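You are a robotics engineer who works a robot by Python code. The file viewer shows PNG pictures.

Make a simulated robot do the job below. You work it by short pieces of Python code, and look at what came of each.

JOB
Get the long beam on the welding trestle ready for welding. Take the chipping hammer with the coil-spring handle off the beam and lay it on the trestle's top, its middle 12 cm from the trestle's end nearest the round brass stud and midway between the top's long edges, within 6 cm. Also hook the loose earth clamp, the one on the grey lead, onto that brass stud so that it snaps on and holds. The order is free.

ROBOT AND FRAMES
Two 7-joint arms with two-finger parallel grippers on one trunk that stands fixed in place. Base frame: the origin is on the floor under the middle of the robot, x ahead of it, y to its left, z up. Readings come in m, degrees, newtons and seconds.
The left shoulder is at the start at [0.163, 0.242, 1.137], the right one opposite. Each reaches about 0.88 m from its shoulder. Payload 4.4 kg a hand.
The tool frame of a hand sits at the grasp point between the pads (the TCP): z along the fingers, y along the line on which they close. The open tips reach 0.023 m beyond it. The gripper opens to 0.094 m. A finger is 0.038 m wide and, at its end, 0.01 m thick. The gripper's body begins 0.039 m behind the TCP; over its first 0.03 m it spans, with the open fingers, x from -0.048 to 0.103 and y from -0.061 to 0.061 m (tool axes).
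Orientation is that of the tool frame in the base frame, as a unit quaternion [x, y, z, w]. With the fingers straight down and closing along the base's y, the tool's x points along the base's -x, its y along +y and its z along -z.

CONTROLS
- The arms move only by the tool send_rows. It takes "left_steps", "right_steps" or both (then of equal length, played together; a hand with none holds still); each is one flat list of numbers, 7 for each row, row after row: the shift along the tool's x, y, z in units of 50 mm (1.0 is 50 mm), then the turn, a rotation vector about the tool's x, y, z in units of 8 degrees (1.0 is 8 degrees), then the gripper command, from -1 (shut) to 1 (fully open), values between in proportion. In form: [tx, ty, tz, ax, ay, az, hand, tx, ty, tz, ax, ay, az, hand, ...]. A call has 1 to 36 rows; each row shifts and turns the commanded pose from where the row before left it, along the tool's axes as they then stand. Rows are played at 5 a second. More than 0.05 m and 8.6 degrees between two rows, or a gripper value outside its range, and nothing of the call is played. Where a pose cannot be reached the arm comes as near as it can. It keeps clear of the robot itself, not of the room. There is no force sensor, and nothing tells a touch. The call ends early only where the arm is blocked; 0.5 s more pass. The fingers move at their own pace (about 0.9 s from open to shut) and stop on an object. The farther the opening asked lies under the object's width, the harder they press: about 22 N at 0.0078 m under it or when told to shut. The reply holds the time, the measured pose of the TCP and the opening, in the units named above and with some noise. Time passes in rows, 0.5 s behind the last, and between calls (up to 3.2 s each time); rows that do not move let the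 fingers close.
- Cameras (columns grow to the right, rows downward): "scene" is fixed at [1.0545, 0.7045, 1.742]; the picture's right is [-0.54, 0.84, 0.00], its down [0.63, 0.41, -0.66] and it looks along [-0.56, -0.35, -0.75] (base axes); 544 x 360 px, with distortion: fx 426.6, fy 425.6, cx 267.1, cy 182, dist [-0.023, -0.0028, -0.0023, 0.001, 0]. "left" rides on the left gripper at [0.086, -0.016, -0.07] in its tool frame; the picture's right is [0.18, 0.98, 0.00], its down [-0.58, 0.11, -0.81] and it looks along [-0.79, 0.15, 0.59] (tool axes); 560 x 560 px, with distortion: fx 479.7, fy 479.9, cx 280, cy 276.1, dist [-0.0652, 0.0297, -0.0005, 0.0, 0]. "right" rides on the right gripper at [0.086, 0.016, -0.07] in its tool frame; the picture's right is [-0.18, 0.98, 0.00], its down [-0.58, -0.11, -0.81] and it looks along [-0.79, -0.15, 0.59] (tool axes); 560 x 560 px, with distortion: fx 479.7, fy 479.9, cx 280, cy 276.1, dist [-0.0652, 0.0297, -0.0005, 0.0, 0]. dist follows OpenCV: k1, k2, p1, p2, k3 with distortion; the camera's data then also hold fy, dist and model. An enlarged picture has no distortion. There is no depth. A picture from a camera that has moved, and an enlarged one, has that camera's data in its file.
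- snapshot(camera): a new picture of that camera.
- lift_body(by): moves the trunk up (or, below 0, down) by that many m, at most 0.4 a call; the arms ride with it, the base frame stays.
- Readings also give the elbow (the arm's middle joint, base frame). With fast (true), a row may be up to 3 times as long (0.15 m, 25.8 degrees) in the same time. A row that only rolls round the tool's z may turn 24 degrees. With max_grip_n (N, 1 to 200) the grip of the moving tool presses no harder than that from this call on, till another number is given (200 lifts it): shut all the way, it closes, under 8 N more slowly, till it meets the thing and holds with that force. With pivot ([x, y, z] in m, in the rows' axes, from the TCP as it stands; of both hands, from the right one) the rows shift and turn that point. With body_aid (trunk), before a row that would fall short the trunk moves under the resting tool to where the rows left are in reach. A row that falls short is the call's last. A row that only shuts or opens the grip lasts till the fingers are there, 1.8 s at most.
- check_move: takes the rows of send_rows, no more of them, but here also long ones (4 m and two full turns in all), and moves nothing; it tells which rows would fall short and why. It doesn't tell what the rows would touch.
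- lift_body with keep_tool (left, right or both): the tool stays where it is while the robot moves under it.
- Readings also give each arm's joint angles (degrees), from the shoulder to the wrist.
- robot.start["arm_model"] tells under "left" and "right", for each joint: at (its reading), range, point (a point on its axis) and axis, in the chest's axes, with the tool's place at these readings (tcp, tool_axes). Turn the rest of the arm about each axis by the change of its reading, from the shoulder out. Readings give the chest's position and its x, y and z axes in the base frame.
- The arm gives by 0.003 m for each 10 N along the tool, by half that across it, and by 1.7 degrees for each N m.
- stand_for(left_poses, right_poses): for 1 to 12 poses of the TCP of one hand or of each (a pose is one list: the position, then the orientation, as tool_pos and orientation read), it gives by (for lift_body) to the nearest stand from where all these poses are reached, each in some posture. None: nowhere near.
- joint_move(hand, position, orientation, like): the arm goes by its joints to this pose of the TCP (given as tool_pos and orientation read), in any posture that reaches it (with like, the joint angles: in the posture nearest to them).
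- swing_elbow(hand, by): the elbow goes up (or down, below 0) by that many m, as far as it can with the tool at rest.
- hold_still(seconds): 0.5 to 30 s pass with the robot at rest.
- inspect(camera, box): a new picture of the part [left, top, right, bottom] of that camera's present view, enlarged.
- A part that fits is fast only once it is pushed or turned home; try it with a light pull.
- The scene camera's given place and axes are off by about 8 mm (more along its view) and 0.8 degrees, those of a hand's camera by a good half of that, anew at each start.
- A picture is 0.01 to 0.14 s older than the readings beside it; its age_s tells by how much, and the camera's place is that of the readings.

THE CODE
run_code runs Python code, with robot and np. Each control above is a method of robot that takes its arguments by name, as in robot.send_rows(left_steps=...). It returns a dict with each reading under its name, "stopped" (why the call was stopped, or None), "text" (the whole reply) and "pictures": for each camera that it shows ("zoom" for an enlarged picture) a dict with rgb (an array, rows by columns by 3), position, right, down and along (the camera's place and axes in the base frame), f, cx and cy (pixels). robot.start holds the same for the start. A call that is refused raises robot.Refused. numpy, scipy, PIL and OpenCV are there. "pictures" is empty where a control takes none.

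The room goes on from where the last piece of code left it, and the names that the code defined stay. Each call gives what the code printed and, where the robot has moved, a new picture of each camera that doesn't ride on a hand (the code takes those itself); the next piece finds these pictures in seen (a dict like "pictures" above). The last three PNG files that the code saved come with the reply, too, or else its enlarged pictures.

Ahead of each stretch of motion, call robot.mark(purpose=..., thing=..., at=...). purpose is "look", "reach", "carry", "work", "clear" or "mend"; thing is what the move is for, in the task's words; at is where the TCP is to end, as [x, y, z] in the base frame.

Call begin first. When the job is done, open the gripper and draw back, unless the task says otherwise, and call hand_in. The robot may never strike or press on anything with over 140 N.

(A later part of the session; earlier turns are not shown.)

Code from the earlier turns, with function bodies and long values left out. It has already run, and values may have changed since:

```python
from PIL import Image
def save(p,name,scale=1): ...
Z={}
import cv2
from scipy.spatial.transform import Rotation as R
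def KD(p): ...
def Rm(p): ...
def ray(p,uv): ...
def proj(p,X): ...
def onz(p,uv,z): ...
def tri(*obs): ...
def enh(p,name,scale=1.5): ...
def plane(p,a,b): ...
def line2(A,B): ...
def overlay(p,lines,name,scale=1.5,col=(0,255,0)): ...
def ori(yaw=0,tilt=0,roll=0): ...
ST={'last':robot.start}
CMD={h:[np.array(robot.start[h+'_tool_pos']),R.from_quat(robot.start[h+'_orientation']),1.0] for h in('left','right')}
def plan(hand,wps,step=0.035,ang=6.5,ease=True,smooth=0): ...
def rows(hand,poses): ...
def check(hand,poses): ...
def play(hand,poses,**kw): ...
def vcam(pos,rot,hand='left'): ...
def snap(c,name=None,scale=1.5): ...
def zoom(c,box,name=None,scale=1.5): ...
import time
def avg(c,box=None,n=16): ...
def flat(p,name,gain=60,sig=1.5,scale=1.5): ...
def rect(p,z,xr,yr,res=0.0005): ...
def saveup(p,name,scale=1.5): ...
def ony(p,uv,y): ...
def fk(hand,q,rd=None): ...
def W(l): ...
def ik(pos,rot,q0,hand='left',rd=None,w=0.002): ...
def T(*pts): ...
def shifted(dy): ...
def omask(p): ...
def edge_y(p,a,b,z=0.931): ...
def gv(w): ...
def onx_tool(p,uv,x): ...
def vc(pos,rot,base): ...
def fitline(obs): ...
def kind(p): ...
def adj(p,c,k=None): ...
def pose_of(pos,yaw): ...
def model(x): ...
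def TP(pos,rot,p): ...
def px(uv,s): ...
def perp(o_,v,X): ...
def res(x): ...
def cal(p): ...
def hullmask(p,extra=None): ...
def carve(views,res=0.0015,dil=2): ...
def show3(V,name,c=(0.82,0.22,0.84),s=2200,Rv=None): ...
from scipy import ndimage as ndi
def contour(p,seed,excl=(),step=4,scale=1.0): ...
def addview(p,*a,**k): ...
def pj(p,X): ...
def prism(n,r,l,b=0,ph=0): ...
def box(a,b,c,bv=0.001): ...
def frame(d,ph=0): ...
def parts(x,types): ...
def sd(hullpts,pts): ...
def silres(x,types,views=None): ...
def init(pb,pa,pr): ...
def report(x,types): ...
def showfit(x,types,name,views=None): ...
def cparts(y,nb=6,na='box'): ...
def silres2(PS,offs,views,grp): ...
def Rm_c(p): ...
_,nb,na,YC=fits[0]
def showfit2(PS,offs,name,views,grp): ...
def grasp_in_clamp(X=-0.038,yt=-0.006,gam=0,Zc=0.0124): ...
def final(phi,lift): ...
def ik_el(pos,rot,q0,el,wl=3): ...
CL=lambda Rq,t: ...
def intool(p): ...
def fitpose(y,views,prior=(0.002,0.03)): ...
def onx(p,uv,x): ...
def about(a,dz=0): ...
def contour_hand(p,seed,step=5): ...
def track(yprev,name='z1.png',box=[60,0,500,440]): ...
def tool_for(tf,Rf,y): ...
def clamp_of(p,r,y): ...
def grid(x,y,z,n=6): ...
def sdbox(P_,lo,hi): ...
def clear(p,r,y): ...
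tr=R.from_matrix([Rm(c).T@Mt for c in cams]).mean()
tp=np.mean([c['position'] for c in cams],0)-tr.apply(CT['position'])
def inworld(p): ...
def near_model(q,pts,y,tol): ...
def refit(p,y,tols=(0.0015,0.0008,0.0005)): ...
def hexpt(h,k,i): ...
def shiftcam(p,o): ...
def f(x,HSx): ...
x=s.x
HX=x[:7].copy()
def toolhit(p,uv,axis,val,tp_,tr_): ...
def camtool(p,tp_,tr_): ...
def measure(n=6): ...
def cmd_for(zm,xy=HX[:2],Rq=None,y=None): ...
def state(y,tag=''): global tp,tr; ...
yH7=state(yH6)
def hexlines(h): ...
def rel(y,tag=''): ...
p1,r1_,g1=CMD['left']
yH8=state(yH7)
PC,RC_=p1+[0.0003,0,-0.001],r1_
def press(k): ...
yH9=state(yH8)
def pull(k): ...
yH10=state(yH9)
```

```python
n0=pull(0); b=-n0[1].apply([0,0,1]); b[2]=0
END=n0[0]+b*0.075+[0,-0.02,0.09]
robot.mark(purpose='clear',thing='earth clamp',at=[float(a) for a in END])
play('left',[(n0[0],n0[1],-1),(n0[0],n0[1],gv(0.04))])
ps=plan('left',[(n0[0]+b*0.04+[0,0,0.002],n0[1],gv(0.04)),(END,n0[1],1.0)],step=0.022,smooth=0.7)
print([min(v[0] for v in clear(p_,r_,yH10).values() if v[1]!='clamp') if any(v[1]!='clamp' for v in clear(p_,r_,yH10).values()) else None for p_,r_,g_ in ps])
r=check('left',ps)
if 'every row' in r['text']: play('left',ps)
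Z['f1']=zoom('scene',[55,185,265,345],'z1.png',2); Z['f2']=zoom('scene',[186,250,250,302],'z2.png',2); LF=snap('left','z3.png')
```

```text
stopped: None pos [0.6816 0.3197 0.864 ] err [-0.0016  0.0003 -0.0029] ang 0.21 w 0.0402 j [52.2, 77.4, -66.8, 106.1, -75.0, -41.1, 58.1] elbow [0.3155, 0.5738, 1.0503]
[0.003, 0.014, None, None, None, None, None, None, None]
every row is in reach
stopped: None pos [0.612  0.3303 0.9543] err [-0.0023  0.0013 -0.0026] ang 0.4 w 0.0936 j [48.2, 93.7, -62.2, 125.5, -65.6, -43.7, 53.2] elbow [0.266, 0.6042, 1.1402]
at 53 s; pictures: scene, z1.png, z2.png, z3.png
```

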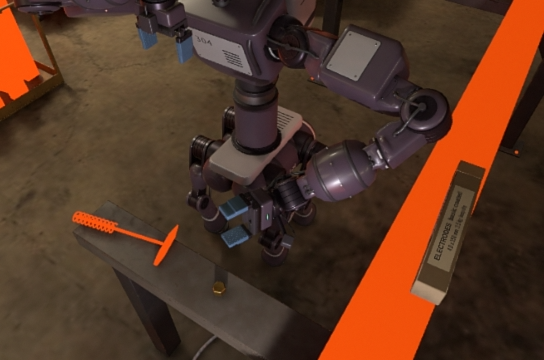

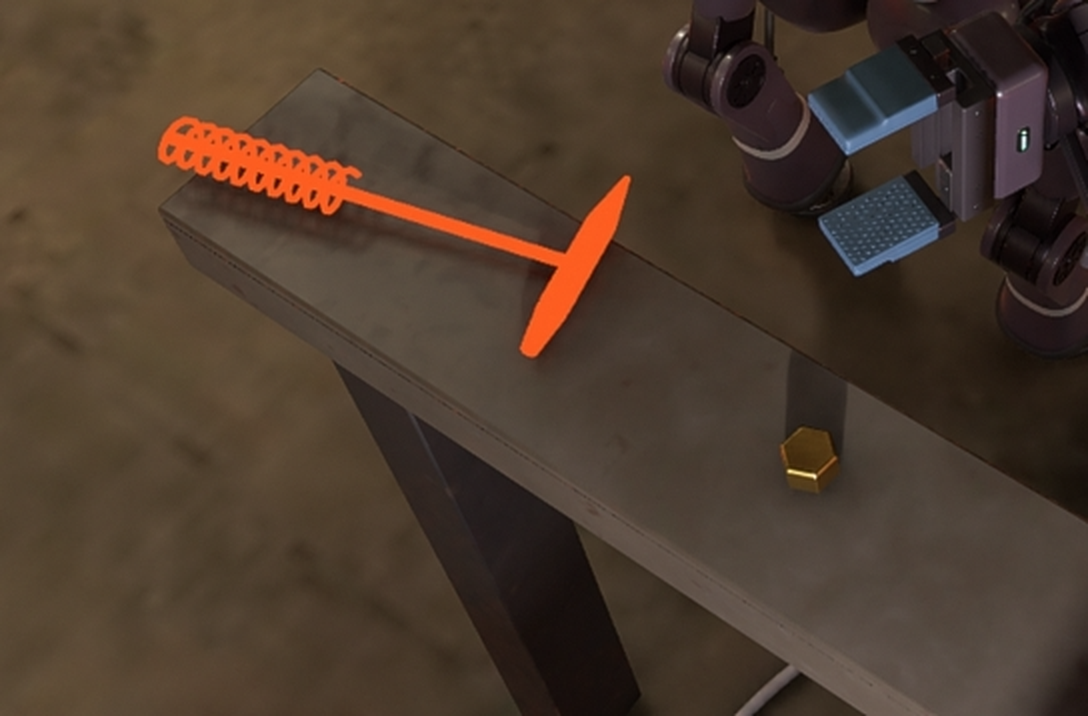

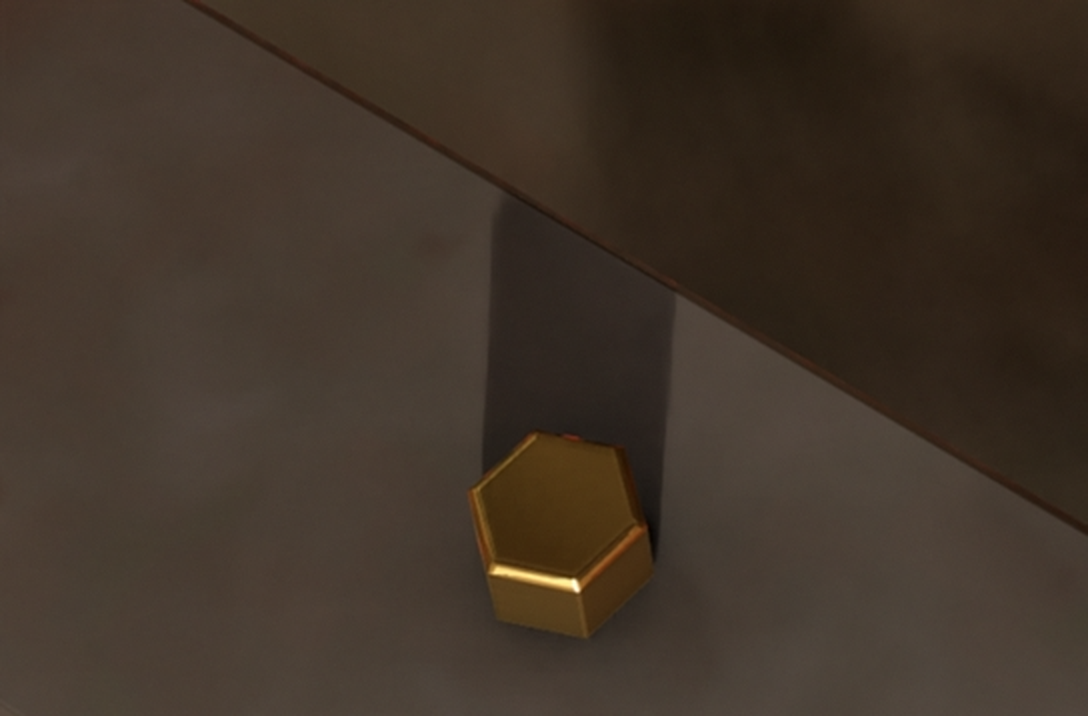

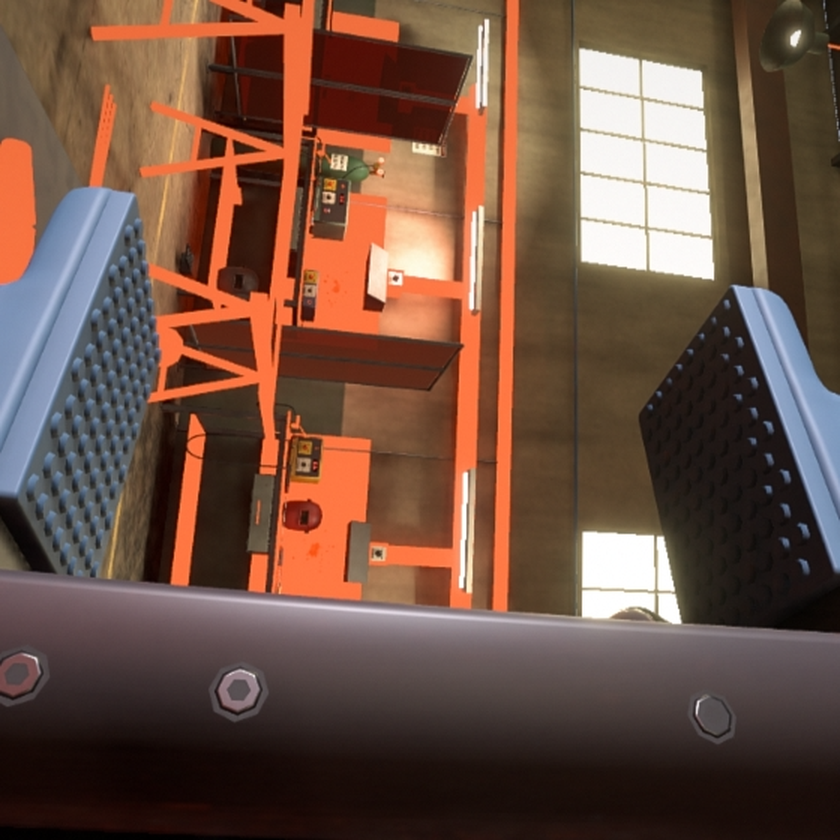

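```python
SF=snap('scene','z1.png',2); RF=snap('right','z2.png'); Z['f3']=zoom('scene',[140,280,290,360],'z3.png',2)
```

```text
at 53 s; pictures: z1.png, z2.png, z3.png
```

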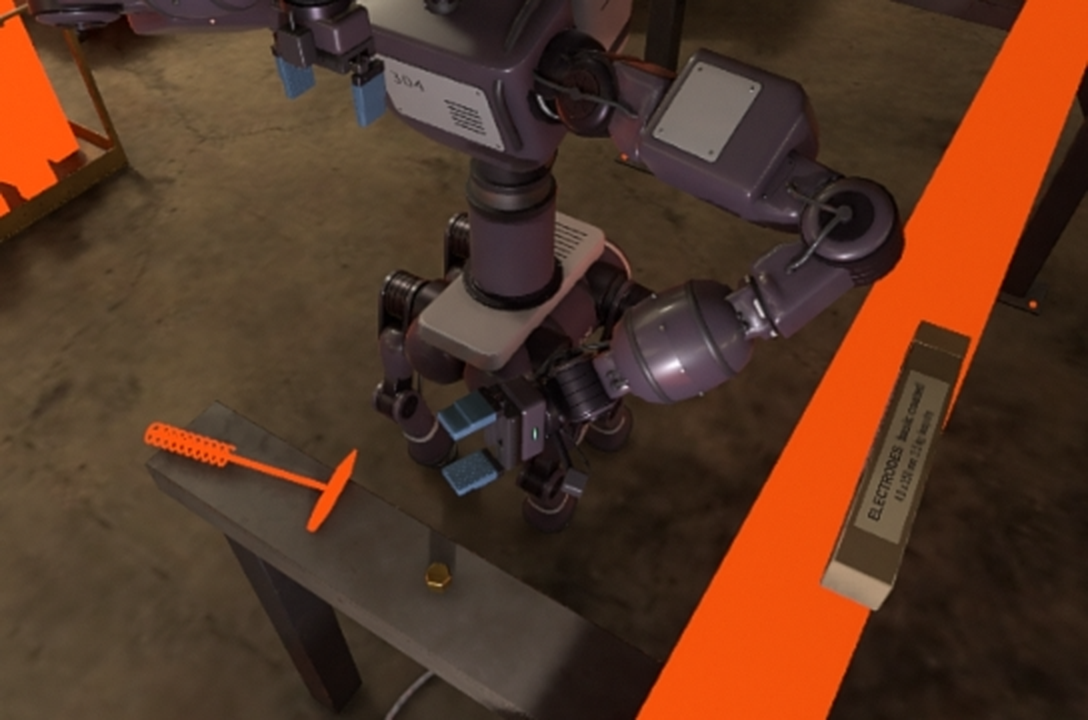

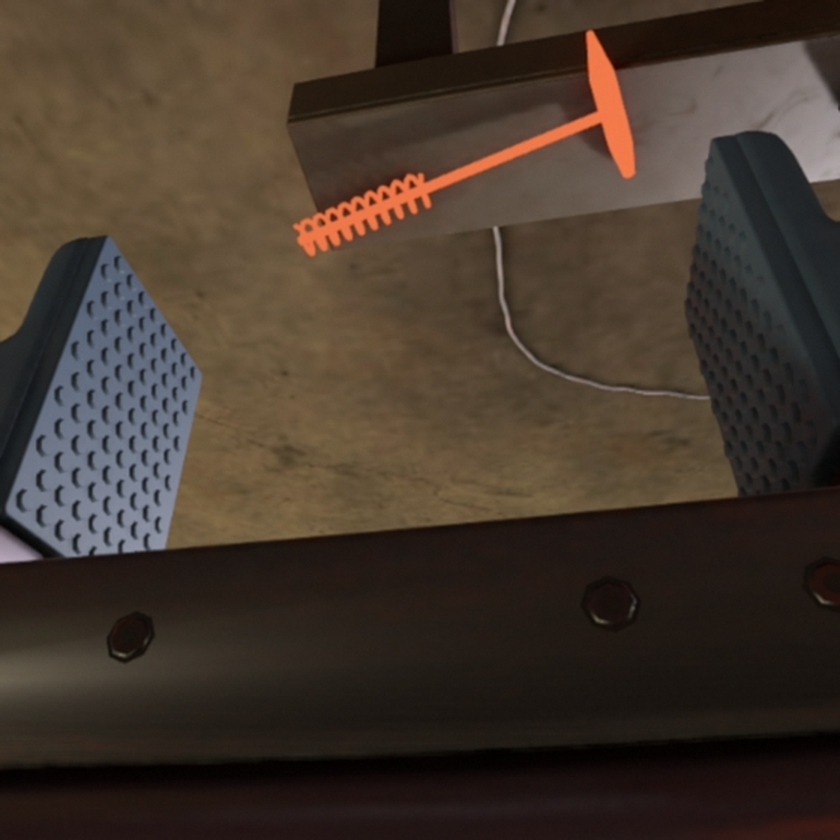

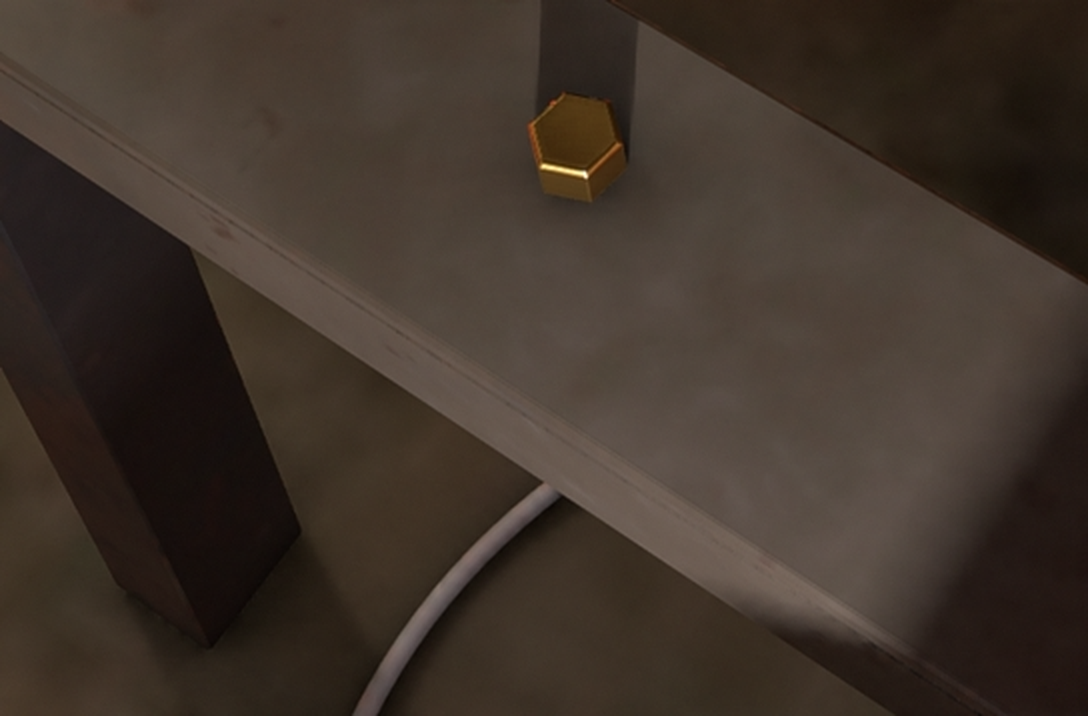

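```python
f3=cal(Z['f3']); sf=cal(SF); rf=cal(RF)
print('lead scene',[onz(f3,px(uv,2),0.006) for uv in [(365,714),(420,620),(490,543),(550,492)]])
print('lead right',[onz(rf,px(uv,1.5),0.006) for uv in [(512,1),(501,42),(497,230),(505,320),(560,375),(708,397)]])
print('leg foot',[onz(f3,px(uv,2),0.0) for uv in [(208,648),(301,533),(118,588)]])
for y in (0.0,0.1,0.2,0.3,0.4,0.5):
    print('hidden floor',[onz(sf,proj(sf,[xx,y,zz])[0],0.02)[:2] for xx,zz in((0.656,0.81),(0.783,0.765))])
print('front feet',onz(sf,px((548,515),2),0.02),onz(sf,px((432,450),2),0.02))
for z in (0.03,0.1,0.15,0.2,0.25,0.3,0.35,0.4):
    for xx in (0.35,0.5):
        try:
            r=robot.stand_for(left_poses=[[xx,0.18,z,0,1,0,0]]); print(z,xx,r['text'][:150].replace('\n',' | '))
        except Exception as e: print(z,xx,e)
```

```text
lead scene [array([0.7457, 0.131 , 0.006 ]), array([0.6906, 0.1244, 0.006 ]), array([0.6362, 0.1306, 0.006 ]), array([0.5951, 0.1414, 0.006 ])]
lead right [array([0.958 , 0.1311, 0.006 ]), array([1.0267, 0.1052, 0.006 ]), array([1.4573, 0.0542, 0.006 ]), array([1.7568, 0.0453, 0.006 ]), array([2.0123, 0.1803, 0.006 ]), array([2.1991, 0.618 , 0.006 ])]
leg foot [array([0.7643, 0.0332, 0.    ]), array([0.688 , 0.0349, 0.    ]), array([ 0.7667, -0.0314,  0.    ])]
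hidden floor [array([ 0.3289, -0.6139]), array([ 0.5876, -0.5518])]
hidden floor [array([ 0.3289, -0.4275]), array([ 0.5876, -0.3742])]
hidden floor [array([ 0.3289, -0.2412]), array([ 0.5876, -0.1965])]
hidden floor [array([ 0.3289, -0.0548]), array([ 0.5876, -0.0189])]
hidden floor [array([0.3289, 0.1315]), array([0.5876, 0.1587])]
hidden floor [array([0.3289, 0.3179]), array([0.5876, 0.3363])]
front feet [0.1568 0.1469 0.02  ] [ 0.1529 -0.1931  0.02  ]
0.03 0.35 by: None
0.03 0.5 by: None
0.1 0.35 by: None
0.1 0.5 by: None
0.15 0.35 by: None
0.15 0.5 by: None
0.2 0.35 by: None
0.2 0.5 by: None
0.25 0.35 by: None
0.25 0.5 by: -0.1
0.3 0.35 by: None
0.3 0.5 by: -0.1
0.35 0.35 by: None
0.35 0.5 by: -0.1
0.4 0.35 by: None
0.4 0.5 by: -0.1
at 53 s; pictures: scene
```

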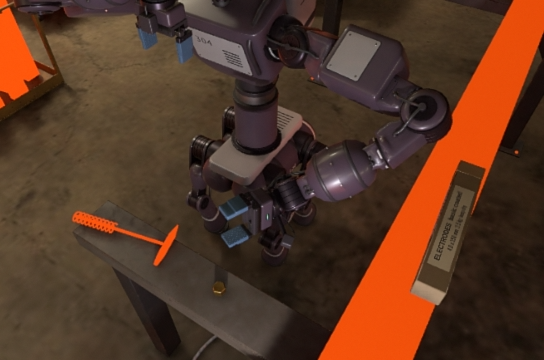

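```python
def sfor(p,r,hand='left'):
    o=robot.stand_for(**{hand+'_poses':[[float(a) for a in p]+[float(a) for a in r.as_quat()]]}); return o.get('by',o['text'])
t=time.time()
for yy in (0.15,0.25):
  for xx in (0.35,0.42,0.5,0.58):
    out=[]
    for z in (0.05,0.09,0.12,0.15,0.18,0.22):
        out.append(sfor([xx,yy,z],ori(0,0)))
    print(xx,yy,out,round(time.time()-t))
```

```text
0.35 0.15 [None, None, None, None, None, None] 1
0.42 0.15 [None, None, None, None, None, None] 2
0.5 0.15 [None, None, None, None, None, None] 3
0.58 0.15 [None, None, None, None, None, None] 4
0.35 0.25 [None, None, None, None, None, None] 5
0.42 0.25 [None, None, None, None, None, None] 6
0.5 0.25 [None, None, None, None, None, None] 7
0.58 0.25 [None, None, None, None, None, None] 9
at 53 s; pictures: scene
```

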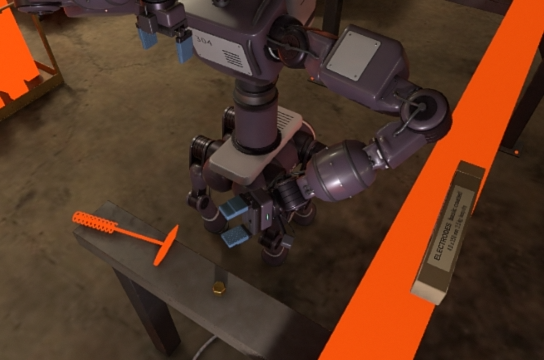

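```python
def lowest(xx,yy,r,hand='left',lo=0.05,hi=0.6):
    b=sfor([xx,yy,hi],r,hand)
    if b is None: return None
    for i in range(6):
        m=(lo+hi)/2; o=sfor([xx,yy,m],r,hand)
        if o is None: lo=m
        else: hi=m; b=o
    return round(hi,3),b
for yy in (0.1,0.18,0.26,0.34):
    print(yy,[(xx,lowest(xx,yy,ori(0,0))) for xx in (0.3,0.38,0.45,0.52,0.6)])
print([(yw,tl,lowest(0.48,0.22,ori(yw,tl))) for yw in (0,90,180,-90) for tl in (0,15)])
print(robot.stand_for(left_poses=[[0.5,0.18,0.25,0,1,0,0]])['text'])
print(robot.check_move(left_steps=rows('left',[(np.array([0.48,0.22,0.15]),ori(0,0),1)]))['text'])
```

```text
0.1 [(0.3, None), (0.38, (0.548, 0.0)), (0.45, (0.351, -0.1)), (0.52, (0.256, -0.1)), (0.6, (0.299, -0.1))]
0.18 [(0.3, None), (0.38, (0.548, 0.0)), (0.45, (0.213, -0.1)), (0.52, (0.239, -0.1)), (0.6, (0.282, -0.1))]
0.26 [(0.3, None), (0.38, (0.54, 0.1)), (0.45, (0.213, -0.1)), (0.52, (0.239, -0.1)), (0.6, (0.282, -0.1))]
0.34 [(0.3, (0.188, -0.1)), (0.38, (0.196, -0.1)), (0.45, (0.222, -0.1)), (0.52, (0.248, -0.1)), (0.6, (0.291, -0.1))]
[(0, 0, (0.222, -0.1)), (0, 15, (0.213, -0.1)), (90, 0, (0.222, -0.1)), (90, 15, (0.23, -0.1)), (180, 0, (0.222, -0.1)), (180, 15, (0.248, -0.1)), (-90, 0, (0.222, -0.1)), (-90, 15, (0.23, -0.1))]
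by: -0.1
left hand would fall short: row 1 (row 1: the arm is stretched; short by 0.178 m and 29.0 degrees; the last pose is in reach with the trunk moved by -0.15 m; with body_aid the robot looks for a place from which the rows are in reach)
at 53 s; pictures: scene
```

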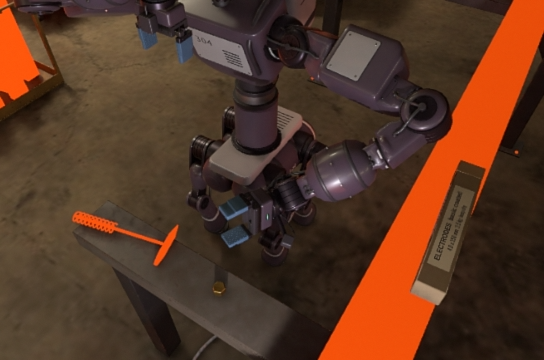

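```python
for xx,yy in ((0.32,0.32),(0.4,0.25),(0.48,0.22)):
    for z in (0.07,0.1,0.115,0.13):
        tx=robot.check_move(left_steps=rows('left',[(np.array([xx,yy,z]),ori(0,0),1)]))['text']; print(xx,yy,z,tx[40:230])
tpR=np.array([0.47,0.075,1.215]); trR=R.from_euler('x',20,degrees=True)*ori(0,-42)
vv=vcam(tpR,trR,'right'); vv['rgb']=RF['rgb']; print(vv['position'],vv['along'])
overlay(vv,[[(0.33,-0.1,0),(0.59,-0.1,0),(0.59,0.75,0),(0.33,0.75,0),(0.33,-0.1,0)],[(0.656,-0.08,0.81),(0.656,0.63,0.81),(0.2,0.63,0.81)],[(0.75,0.13,0),(0.595,0.14,0)]],'z1.png',1)
psR=plan('right',[(tpR,trR,1.0)]); check('right',psR);
```

```text
0.32 0.32 0.07 : the arm would meet the robot's body; short by 0.244 m and 35.0 degrees; no clear posture reaches the last pose from here; with body_aid the robot looks for a place from which the rows are 
0.32 0.32 0.1 : the arm would meet the robot's body; short by 0.206 m and 30.0 degrees; the last pose is in reach with the trunk moved by -0.15 m; with body_aid the robot looks for a place from which the 
0.32 0.32 0.115 : the arm would meet the robot's body; short by 0.188 m and 29.0 degrees; the last pose is in reach with the trunk moved by -0.15 m; with body_aid the robot looks for a place from which the 
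0.32 0.32 0.13 : the arm would meet the robot's body; short by 0.169 m and 27.0 degrees; the last pose is in reach with the trunk moved by -0.15 m; with body_aid the robot looks for a place from which the 
0.4 0.25 0.07 : the arm would meet the robot's body; short by 0.263 m and 39.0 degrees; no clear posture reaches the last pose from here; with body_aid the robot looks for a place from which the rows are 
0.4 0.25 0.1 : the arm would meet the robot's body; short by 0.231 m and 35.0 degrees; no clear posture reaches the last pose from here; with body_aid the robot looks for a place from which the rows are 
0.4 0.25 0.115 : the arm would meet the robot's body; short by 0.206 m and 32.0 degrees; no clear posture reaches the last pose from here; with body_aid the robot looks for a place from which the rows are 
0.4 0.25 0.13 : the arm would meet the robot's body; short by 0.191 m and 31.0 degrees; no clear posture reaches the last pose from here; with body_aid the robot looks for a place from which the rows are 
0.48 0.22 0.07 : the arm is stretched; short by 0.265 m and 40.0 degrees; no clear posture reaches the last pose from here; with body_aid the robot looks for a place from which the rows are in reach)
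0.48 0.22 0.1 : the arm is stretched; short by 0.232 m and 36.0 degrees; no clear posture reaches the last pose from here; with body_aid the robot looks for a place from which the rows are in reach)
0.48 0.22 0.115 : the arm is stretched; short by 0.216 m and 34.0 degrees; no clear posture reaches the last pose from here; with body_aid the robot looks for a place from which the rows are in reach)
0.48 0.22 0.13 : the arm is stretched; short by 0.199 m and 32.0 degrees; the last pose is in reach with the trunk moved by -0.15 m; with body_aid the robot looks for a place from which the rows are in rea
[0.4529 0.0526 1.3234] [ 0.1939  0.1926 -0.962 ]
every row is in reach
at 53 s; pictures: scene, z1.png
```

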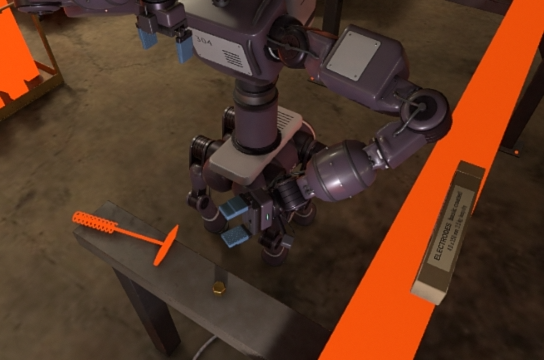

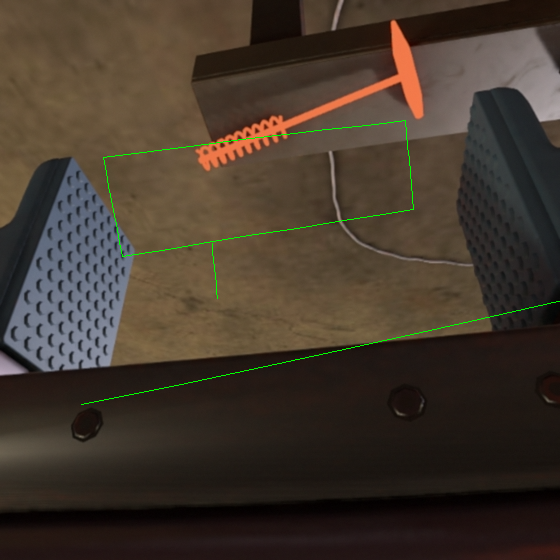

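```python
robot.mark(purpose='mend',thing='look for the fallen earth clamp on the floor',at=[float(a) for a in tpR])
play('right',psR)
R3=snap('right','z1.png')
```

```text
stopped: None pos [0.4697 0.075  1.213 ] err [-0.0003  0.     -0.002 ] ang 0.24 w 0.0939 j [110.6, 35.6, -50.4, 99.1, -40.2, 92.2, -88.4] elbow [0.5434, -0.2849, 1.1881]
at 56 s; pictures: scene, z1.png
```

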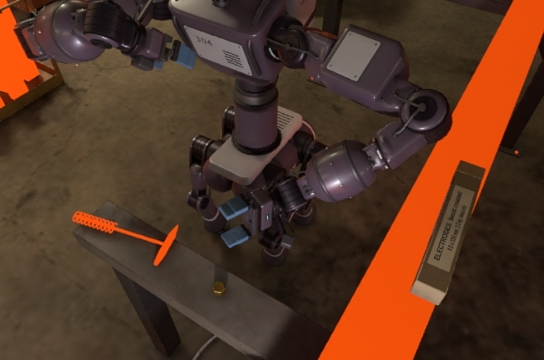

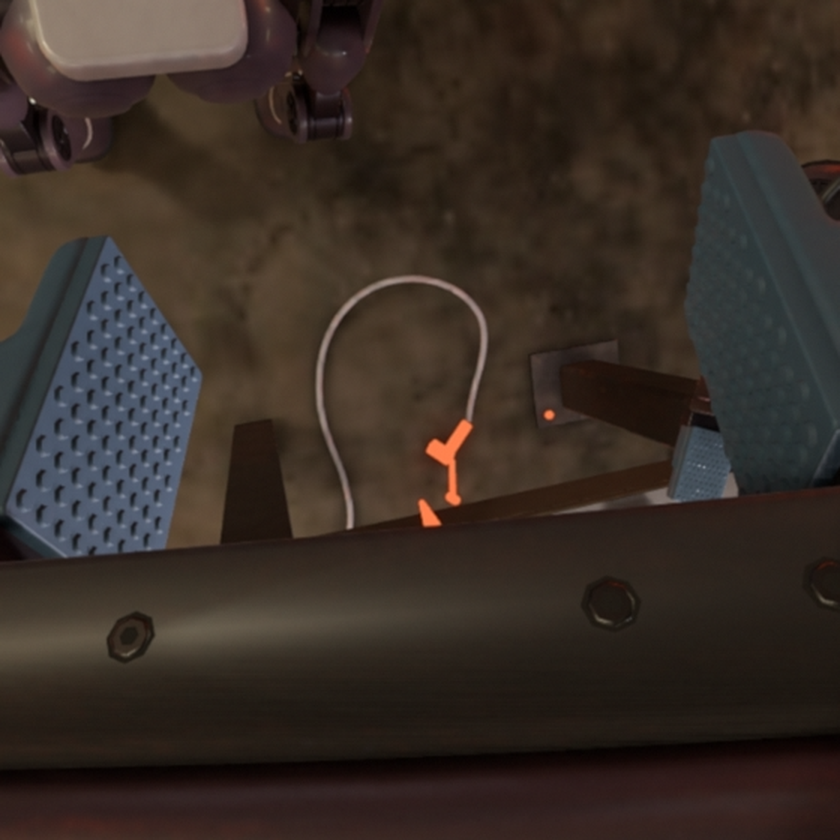

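```python
Z['g1']=zoom('right',[185,165,375,365],'z1.png',2); Z['g2']=zoom('right',[260,250,350,345],'z2.png',1.5); Z['g3']=zoom('right',[225,170,335,250],'z3.png',1.5)
r3=cal(R3)
loop=[(350,525),(345,485),(328,435),(319,385),(327,340),(355,298),(410,278),(460,293),(483,330),(478,375),(470,420)]
LP=np.array([onz(r3,px(uv,1.5),0.006) for uv in loop]); print(LP, np.linalg.norm(np.diff(LP,axis=0),axis=1).sum())
print('clamp',[onz(r3,px(uv,1.5),0.017) for uv in [(466,425),(440,452),(453,498)]])
print('plate',[onz(r3,px(uv,1.5),0.005) for uv in [(530,355),(616,341),(538,428)]],'leg',[onz(r3,px(uv,1.5),0.0) for uv in [(235,425),(272,420),(561,367),(563,403)]])
```

```text
[[0.8883 0.1504 0.006 ]
 [0.8087 0.1532 0.006 ]
 [0.7082 0.1368 0.006 ]
 [0.6133 0.1352 0.006 ]
 [0.5343 0.1625 0.006 ]
 [0.4666 0.2246 0.006 ]
 [0.4445 0.3309 0.006 ]
 [0.4845 0.4221 0.006 ]
 [0.5597 0.4582 0.006 ]
 [0.6436 0.4377 0.006 ]
 [0.7277 0.4109 0.006 ]] 0.9181011981556575
clamp [array([0.7336, 0.3988, 0.017 ]), array([0.7766, 0.3412, 0.017 ]), array([0.872 , 0.3548, 0.017 ])]
plate [array([0.6217, 0.5473, 0.005 ]), array([0.6216, 0.7319, 0.005 ]), array([0.7683, 0.5478, 0.005 ])] leg [array([ 0.6614, -0.0261,  0.    ]), array([0.6637, 0.0407, 0.    ]), array([0.6559, 0.6111, 0.    ]), array([0.7284, 0.6079, 0.    ])]
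at 56 s; pictures: z1.png, z2.png, z3.png
```

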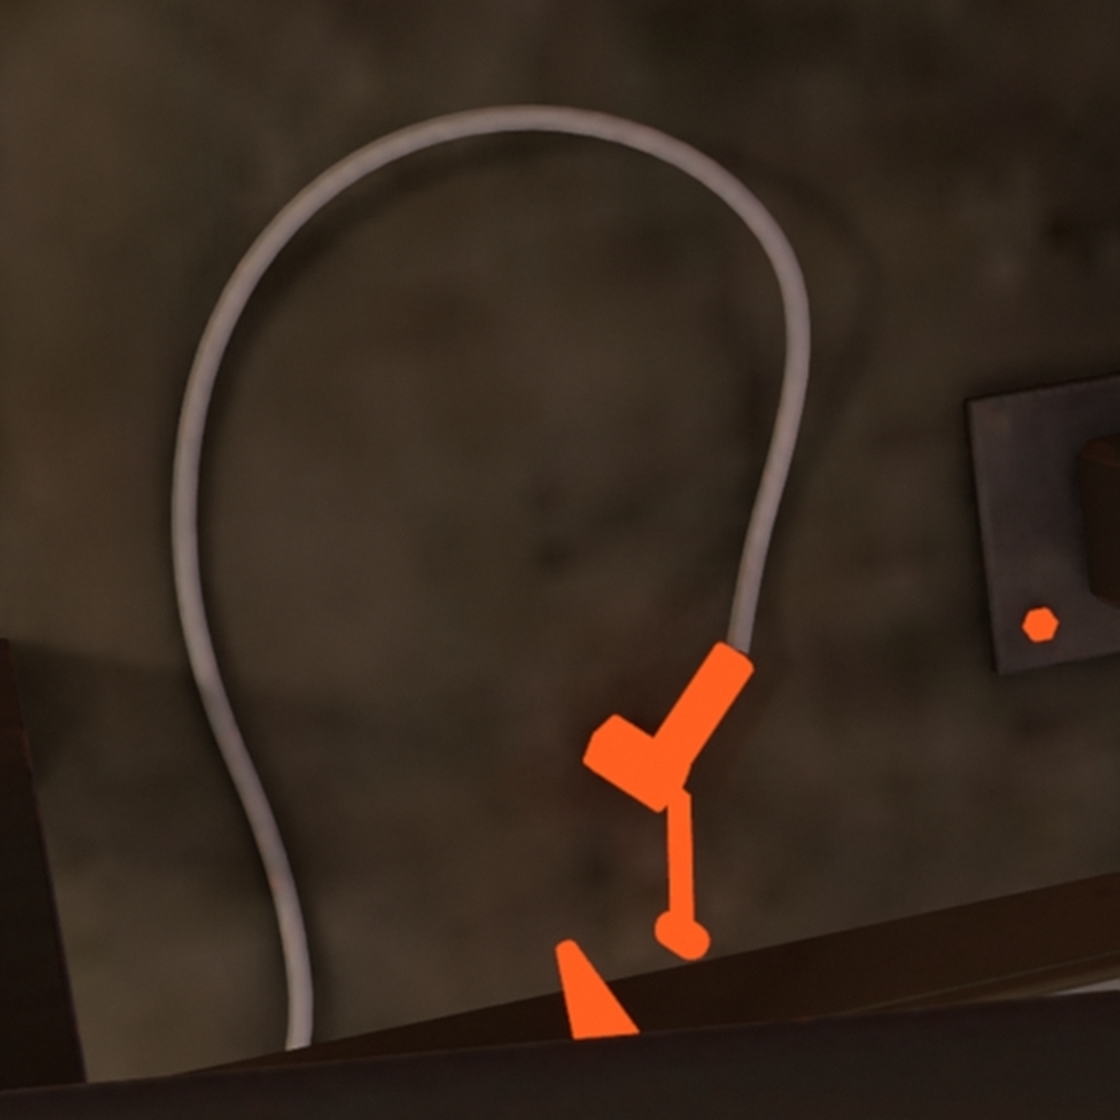

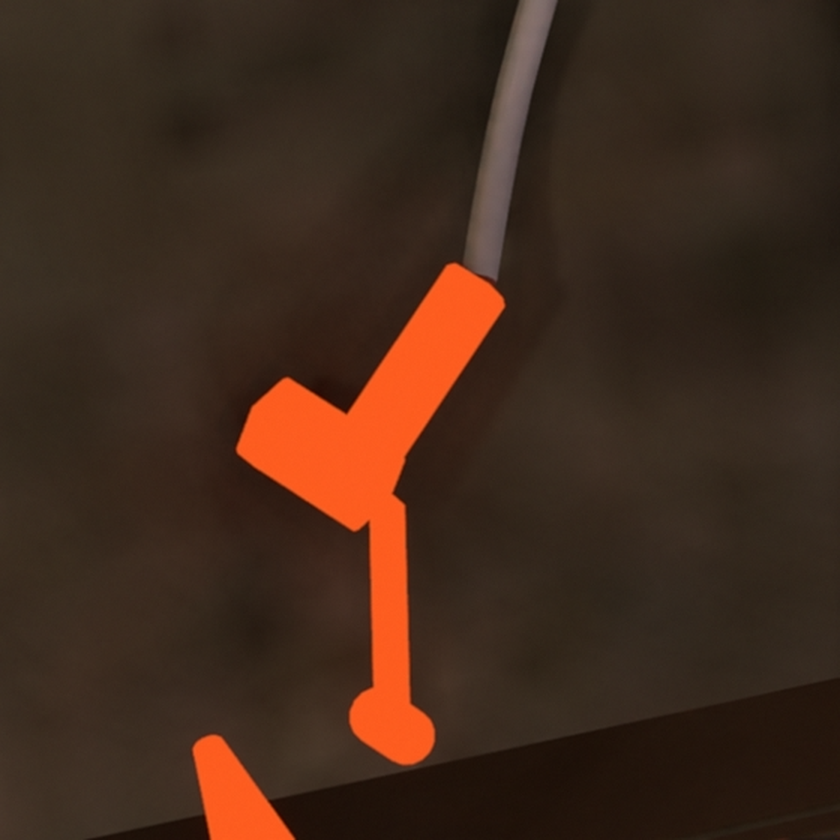

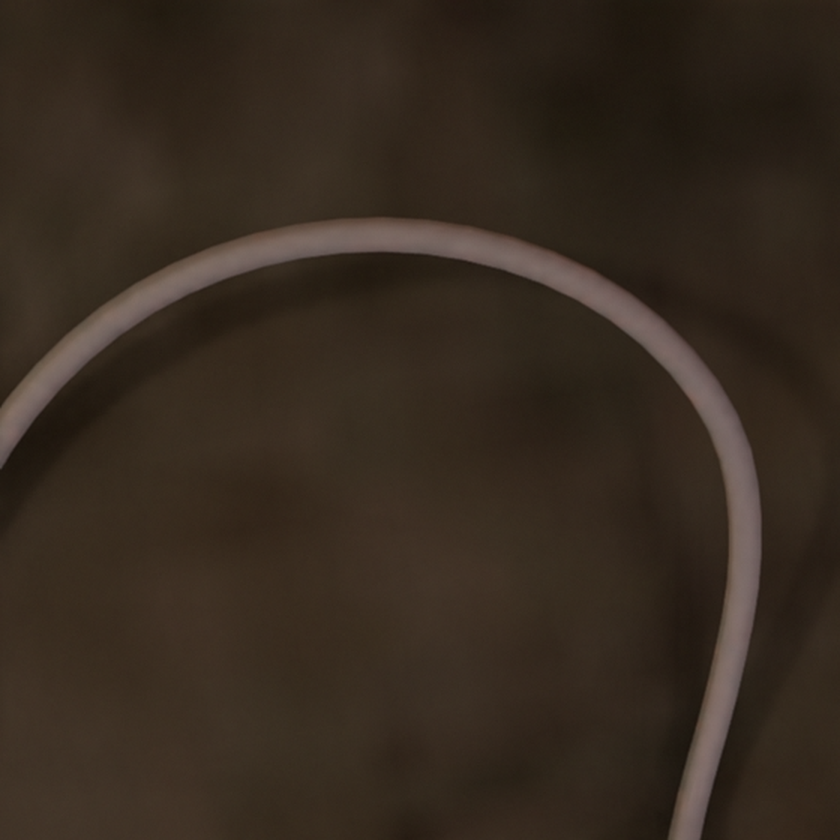

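```python
from scipy.interpolate import splprep,splev
tck,u_=splprep(np.array([px(uv,1.5) for uv in loop]).T,s=0)
def lead_profile(cam,base,uv,tan,half=47):
    p=cal(avg(cam,[int(uv[0]-half),int(uv[1]-half),int(uv[0]+half),int(uv[1]+half)],n=3)); g=np.asarray(p['rgb'])[...,2]
    o_,v=ray(base,uv); c=pj(p,(o_+v)[None])[0][0]; o2,v2=ray(base,uv+tan); t=pj(p,(o2+v2)[None])[0][0]-c; t/=np.linalg.norm(t); n=np.array([-t[1],t[0]])
    s_=np.arange(-40,40.01,0.25); ws=[]; cs=[]
    for a in np.arange(-14,15,2):
        q=c+a*t+s_[:,None]*n; pr=ndi.map_coordinates(g,[q[:,1],q[:,0]],order=3); gr=np.gradient(ndi.gaussian_filter1d(pr,2))
        i,j=np.argmax(gr),np.argmin(gr); ws.append(s_[j]-s_[i]); cs.append(c+a*t+(s_[j]+s_[i])/2*n)
    cc=np.mean(cs,0); o_,v=ray(p,cc); ca=v@np.array(p['along']); return np.mean(ws)/p['f']*ca,o_,v
import io,contextlib
PRF=[]
for uu in np.linspace(0.04,0.97,20):
    uv=np.array(splev(uu,tck)); tan=np.array(splev(uu,tck,der=1)); tan/=np.linalg.norm(tan)
    with contextlib.redirect_stdout(io.StringIO()): PRF.append(lead_profile('right',r3,uv,tan))
D0=np.mean([w*(0.007-o_[2])/v[2] for w,o_,v in PRF[:3]]); print('dia',D0)
for w,o_,v in PRF: print(round(w*1000,3),o_+v*D0/w)
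g2=cal(Z['g2']); pts=contour(Z['g2'],[(380,440)],scale=1.5,step=3)
res_=[]
for up_ in (1,-1):
    Xd=np.array([0.7,-0.7,0]); Xd/=np.linalg.norm(Xd); Zd=np.array([0.7,0.7,0]); Zd/=np.linalg.norm(Zd)
    y=YC.copy(); y[:3]=[0.778,0.345,0.02]; y[3:6]=(R.from_matrix(np.c_[Xd,np.cross(Zd,Xd),Zd])*R.from_euler('x',25*up_,degrees=True)).as_rotvec()
    for i in range(2): y,d,rms=fitpose(y,[(g2,pts)],prior=(0.03,0.5))
    print(rms,y[:3],R.from_rotvec(y[3:6]).as_matrix().T,np.vstack(cparts(y))[:,2].min())
```

```text
dia 0.012079157653013475
8.753 [0.8488 0.1552 0.0086]
8.82 [0.8031 0.1534 0.0062]
8.896 [0.7576 0.1459 0.0062]
9.024 [0.7112 0.1357 0.015 ]
9.034 [0.6677 0.1314 0.0081]
9.148 [0.6221 0.133  0.0182]
9.156 [0.5802 0.1421 0.0148]
9.245 [0.539  0.1571 0.0251]
9.289 [0.5027 0.1804 0.0313]
9.268 [0.474  0.2118 0.0309]
9.253 [0.4544 0.249  0.0335]
9.178 [0.4451 0.2921 0.0298]
9.226 [0.4472 0.3335 0.0452]
9.083 [0.4607 0.3784 0.0346]
9.089 [0.485  0.4126 0.0453]
9.064 [0.5214 0.4385 0.0507]
8.906 [0.5668 0.4508 0.0332]
8.672 [ 0.6142  0.451  -0.    ]
8.606 [ 0.6593  0.4358 -0.0092]
8.616 [ 0.7026  0.4183 -0.0046]
0.24501227393822894 [0.7766 0.3421 0.0208] [[ 0.714  -0.6951  0.0837]
 [ 0.509   0.4333 -0.7437]
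 [ 0.4807  0.5736  0.6632]] -0.005550027607301309
0.2632932961081303 [0.7731 0.3389 0.0343] [[ 0.7271 -0.6842  0.0558]
 [ 0.0221 -0.058  -0.9981]
 [ 0.6862  0.7269 -0.0271]] 0.0168385270402771
at 56 s; pictures: 576_zoom.png, 577_zoom.png, 578_zoom.png
```

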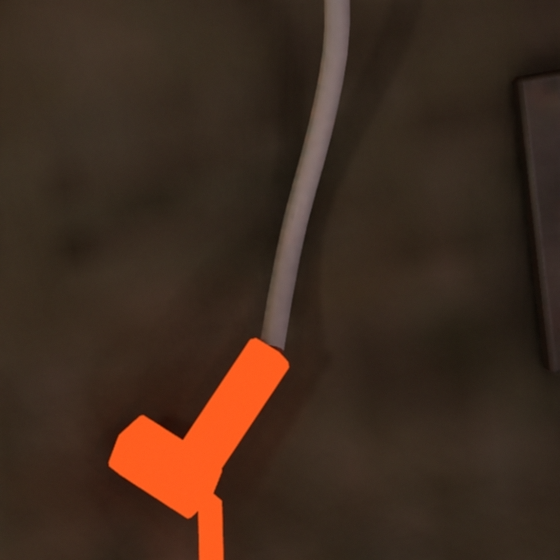

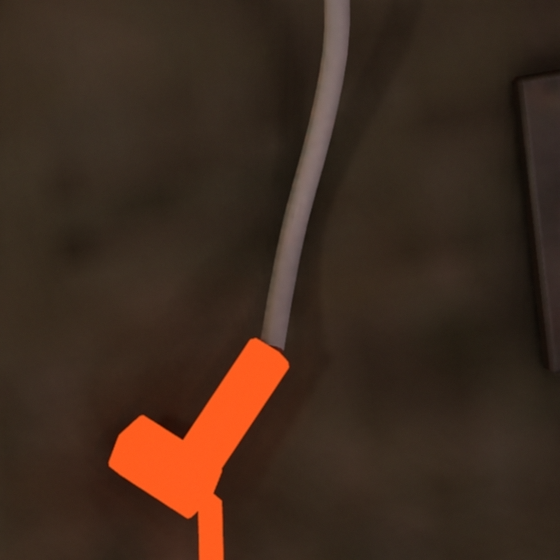

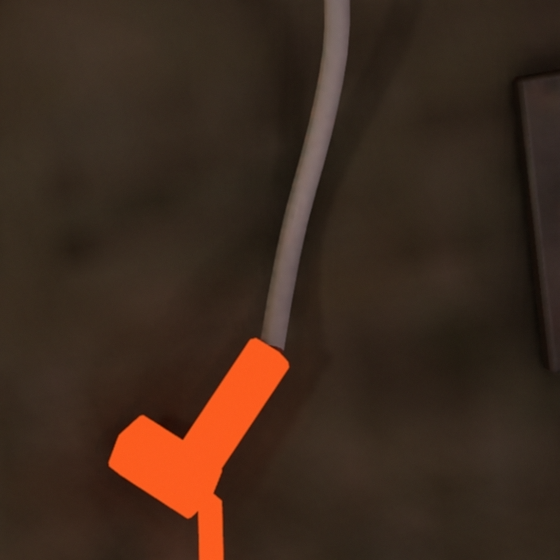

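```python
GA=cal(avg('right',[185,165,375,365],n=6)); GA2=cal(avg('right',[225,170,345,300],n=6))
tpR2=np.array([0.46,-0.14,1.17]); trR2=R.from_euler('x',31,degrees=True)*ori(0,-40)
ps=plan('right',[(tpR2,trR2,1.0)]); r=check('right',ps)
if 'every row' in r['text']:
    robot.mark(purpose='mend',thing='measure the loop of the grey lead on the floor',at=[float(a) for a in tpR2])
    play('right',ps)
    R4=snap('right','z1.png')
    uv=proj(cal(R4),LP); print(uv.min(0),uv.max(0))
    c=(uv.min(0)+uv.max(0))/2
    GB_=cal(avg('right',[int(c[0]-95),int(c[1]-100),int(c[0]+95),int(c[1]+100)],n=6))
    a=rect(GA,0.0,(0.38,0.92),(0.05,0.65),0.0007); b=rect(GB_,0.0,(0.38,0.92),(0.05,0.65),0.0007)
    Image.fromarray(np.clip(np.dstack([a[...,1],b[...,1],b[...,1]]).astype(float)*2,0,255).astype(np.uint8)).save('z2.png')
```

```text
temporal sd 2.7165533479126047
temporal sd 2.1187556223708146
every row is in reach
stopped: None pos [ 0.4581 -0.1392  1.1681] err [-0.0019  0.0008 -0.0019] ang 0.07 w 0.0939 j [85.9, 66.4, -34.4, 120.3, -33.5, 94.8, -105.4] elbow [0.4453, -0.4959, 1.1295]
[209.1991 174.6878] [311.8256 340.7705]
temporal sd 3.150854395607
at 58 s; pictures: scene, z1.png, z2.png
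```

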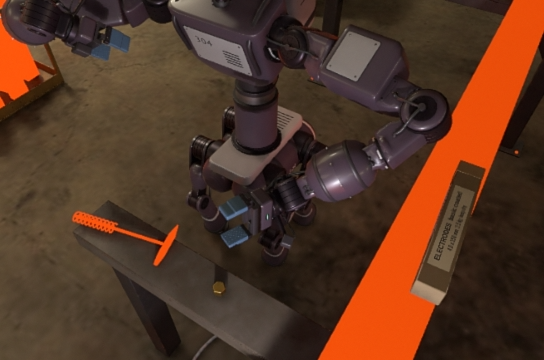

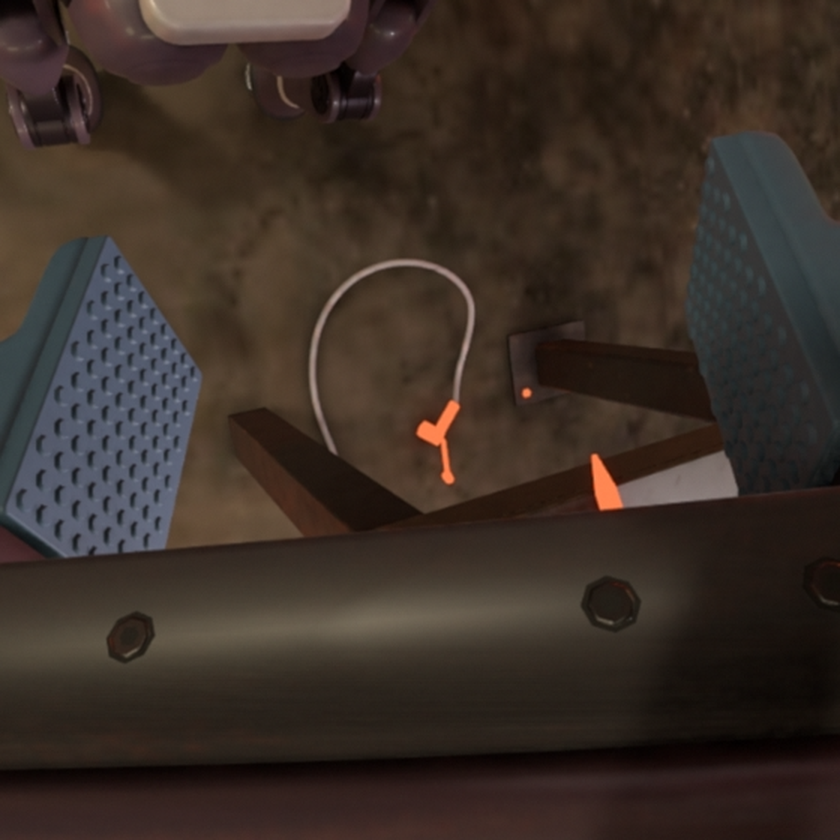

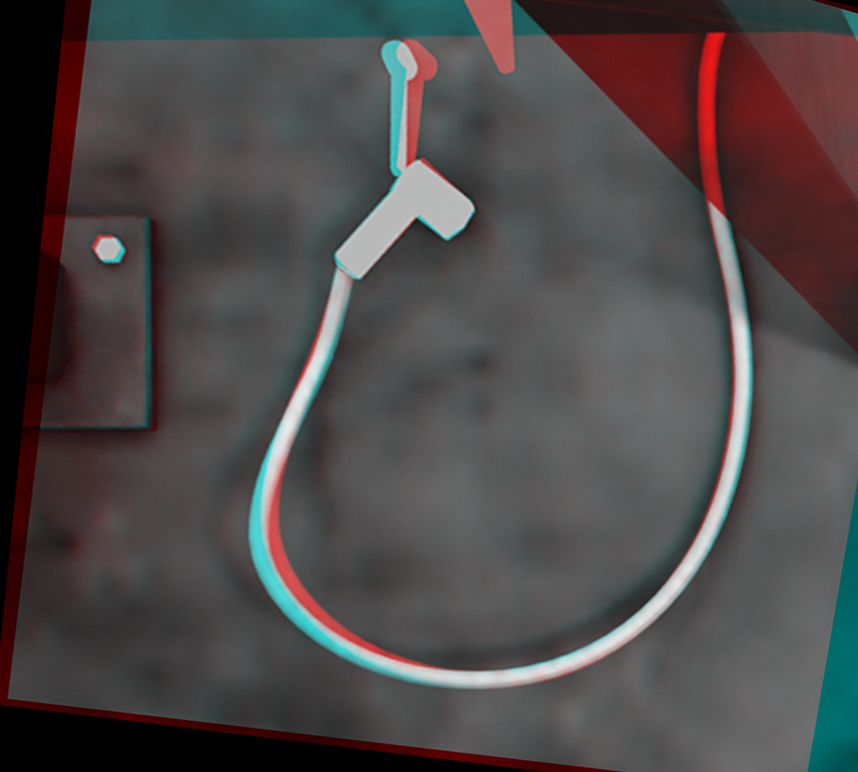

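```python
resn=0.001; xr=(0.36,0.92); yr=(0.05,0.65)
def rectf(p,z,xr,yr,res):
    xs=np.arange(xr[1],xr[0],-res); ys=np.arange(yr[1],yr[0],-res); X,Y=np.meshgrid(xs,ys,indexing='ij')
    uv=pj(p,np.c_[X.ravel(),Y.ravel(),np.full(X.size,z)])[0].reshape(X.shape+(2,)).astype(np.float32)
    return cv2.remap(np.asarray(p['rgb']).astype(np.float32),uv[...,0],uv[...,1],cv2.INTER_LINEAR),X,Y
a,X,Y=rectf(GA,0,xr,yr,resn); b,_,_=rectf(GB_,0,xr,yr,resn)
ga,gb=a[...,1],b[...,1]
m=((a[...,2]<45)&(b[...,2]<45)&(a[...,0]<120)&(b[...,0]<120)&(ga>15)&(gb>15)&(X<0.85)&(Y<0.53)&~((X>0.66)&(Y<0.3))); m=cv2.erode(m.astype(np.uint8),np.ones((13,13)))
hp=lambda g:(lambda w:cv2.GaussianBlur(g*w,(0,0),2)/(cv2.GaussianBlur(w,(0,0),2)+1e-4)-cv2.GaussianBlur(g*w,(0,0),14)/(cv2.GaussianBlur(w,(0,0),14)+1e-4))(m.astype(np.float32))
cc,Wp=cv2.findTransformECC(hp(ga),hp(gb),np.eye(2,3,dtype=np.float32),cv2.MOTION_TRANSLATION,(3,200,1e-6),cv2.erode(m,np.ones((9,9))),1); print(cc,Wp)
GB2=dict(GB_); GB2['position']=GB_['position']+np.array([Wp[1,2],Wp[0,2],0])*resn
def centerline(p,guess,nn=60):
    uv=pj(p,guess)[0]; tck,_=splprep(uv.T,s=0); g=cv2.GaussianBlur(np.asarray(p['rgb'])[...,2].astype(np.float32),(0,0),1.0); out=[]
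    for uu in np.linspace(0,1,nn):
        c=np.array(splev(uu,tck)); t=np.array(splev(uu,tck,der=1)); t/=np.linalg.norm(t); n=np.array([-t[1],t[0]]); s_=np.arange(-28,28.01,0.25)
        q=c+s_[:,None]*n; pr=ndi.map_coordinates(g,[q[:,1],q[:,0]],order=1); gr=np.gradient(ndi.gaussian_filter1d(pr,2)); out.append(c+n*(s_[np.argmax(gr)]+s_[np.argmin(gr)])/2)
    return np.array(out)
ca=centerline(GA,LP[2:]); cb=centerline(GB2,LP[2:],300)
L3D=[]
for uv in ca[1:-1]:
    o_,v=ray(GA,uv); zs=np.arange(-0.02,0.14,0.0005); Pz=o_+v*((zs-o_[2])/v[2])[:,None]; q=pj(GB2,Pz)[0]
    d=np.abs(np.array([cv2.pointPolygonTest(cb.astype(np.float32),(float(a_),float(b_)),True) for a_,b_ in q])); L3D.append(Pz[np.argmin(d)])
L3D=np.array(L3D); print(L3D[::2])
print('knob',tri((GA,pj(GA,onz(r3,px((453,498),1.5),0.017)[None])[0][0]),(GB2,pj(GB_,onz(cal(R4),px((448,478),1.5),0.017)[None])[0][0])))
```

```text
0.9282212264921568 [[1.     0.     3.9689]
 [0.     1.     1.0478]]
[[0.6945 0.1331 0.013 ]
 [0.6697 0.1312 0.0115]
 [0.6449 0.1313 0.011 ]
 [0.6204 0.1336 0.0105]
 [0.5965 0.1383 0.0095]
 [0.5728 0.1445 0.012 ]
 [0.5499 0.153  0.014 ]
 [0.528  0.164  0.0175]
 [0.5078 0.1775 0.021 ]
 [0.4897 0.1932 0.0265]
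 [0.4744 0.2109 0.0325]
 [0.4618 0.2297 0.0415]
 [0.4527 0.2507 0.0475]
 [0.4471 0.2722 0.0585]
 [0.4448 0.2902 0.0905]
 [0.446  0.3283 0.023 ]
 [0.4507 0.3433 0.0655]
 [0.4585 0.3645 0.073 ]
 [0.4698 0.3843 0.0785]
 [0.4844 0.4037 0.0785]
 [0.5032 0.4205 0.0775]
 [0.5257 0.4348 0.0705]
 [0.5511 0.4436 0.058 ]
 [0.5769 0.4468 0.0425]
 [0.6025 0.4453 0.028 ]
 [0.628  0.4397 0.0175]
 [0.6534 0.4318 0.0095]
 [0.678  0.4224 0.008 ]
 [0.7016 0.413  0.0125]]
knob (array([0.8522, 0.3405, 0.0789]), [0.0004, 0.0004])
at 58 s; pictures: none, as the robot has not moved
```

```python
def reach15(p,r,hand='left'):
    tx=robot.check_move(**{hand+'_steps':rows(hand,[(np.array(p,float),r,1)])})['text']
    return ('every row' in tx) or ('the last pose is in reach' in tx) or ('another posture' in tx and 'no clear' not in tx),tx
def aim(d,roll):
    d=np.array(d,float); d/=np.linalg.norm(d); ax=np.cross([0,0,-1],d); return R.from_rotvec(ax/np.linalg.norm(ax)*np.arcsin(np.linalg.norm(ax)))*ori(roll,0)
S15=np.array([0.31,0.243,0.975])
for tgt in ([0.4585,0.3645],[0.47,0.385]):
    for roll in (60,-120):
        rr=aim(np.r_[tgt,0.08]-S15,roll); lo,hi=0.04,0.14
        for i in range(6):
            m_=(lo+hi)/2; ok,tx=reach15(np.r_[tgt,m_]-rr.apply([0,0,0.023]),rr)
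            if ok: hi=m_; last=tx
            else: lo=m_
        print(tgt,roll,'lowest tip z',round(hi,4))
print(last)
```

```text
[0.4585, 0.3645] 60 lowest tip z 0.0931
[0.4585, 0.3645] -120 lowest tip z 0.0931
[0.47, 0.385] 60 lowest tip z 0.0994
[0.47, 0.385] -120 lowest tip z 0.0994
left hand would fall short: row 1 (row 1: the arm is stretched; short by 0.22 m and 23.0 degrees; the last pose is in reach with the trunk moved by -0.15 m; with body_aid the robot looks for a place from which the rows are in reach)
at 58 s; pictures: scene
```

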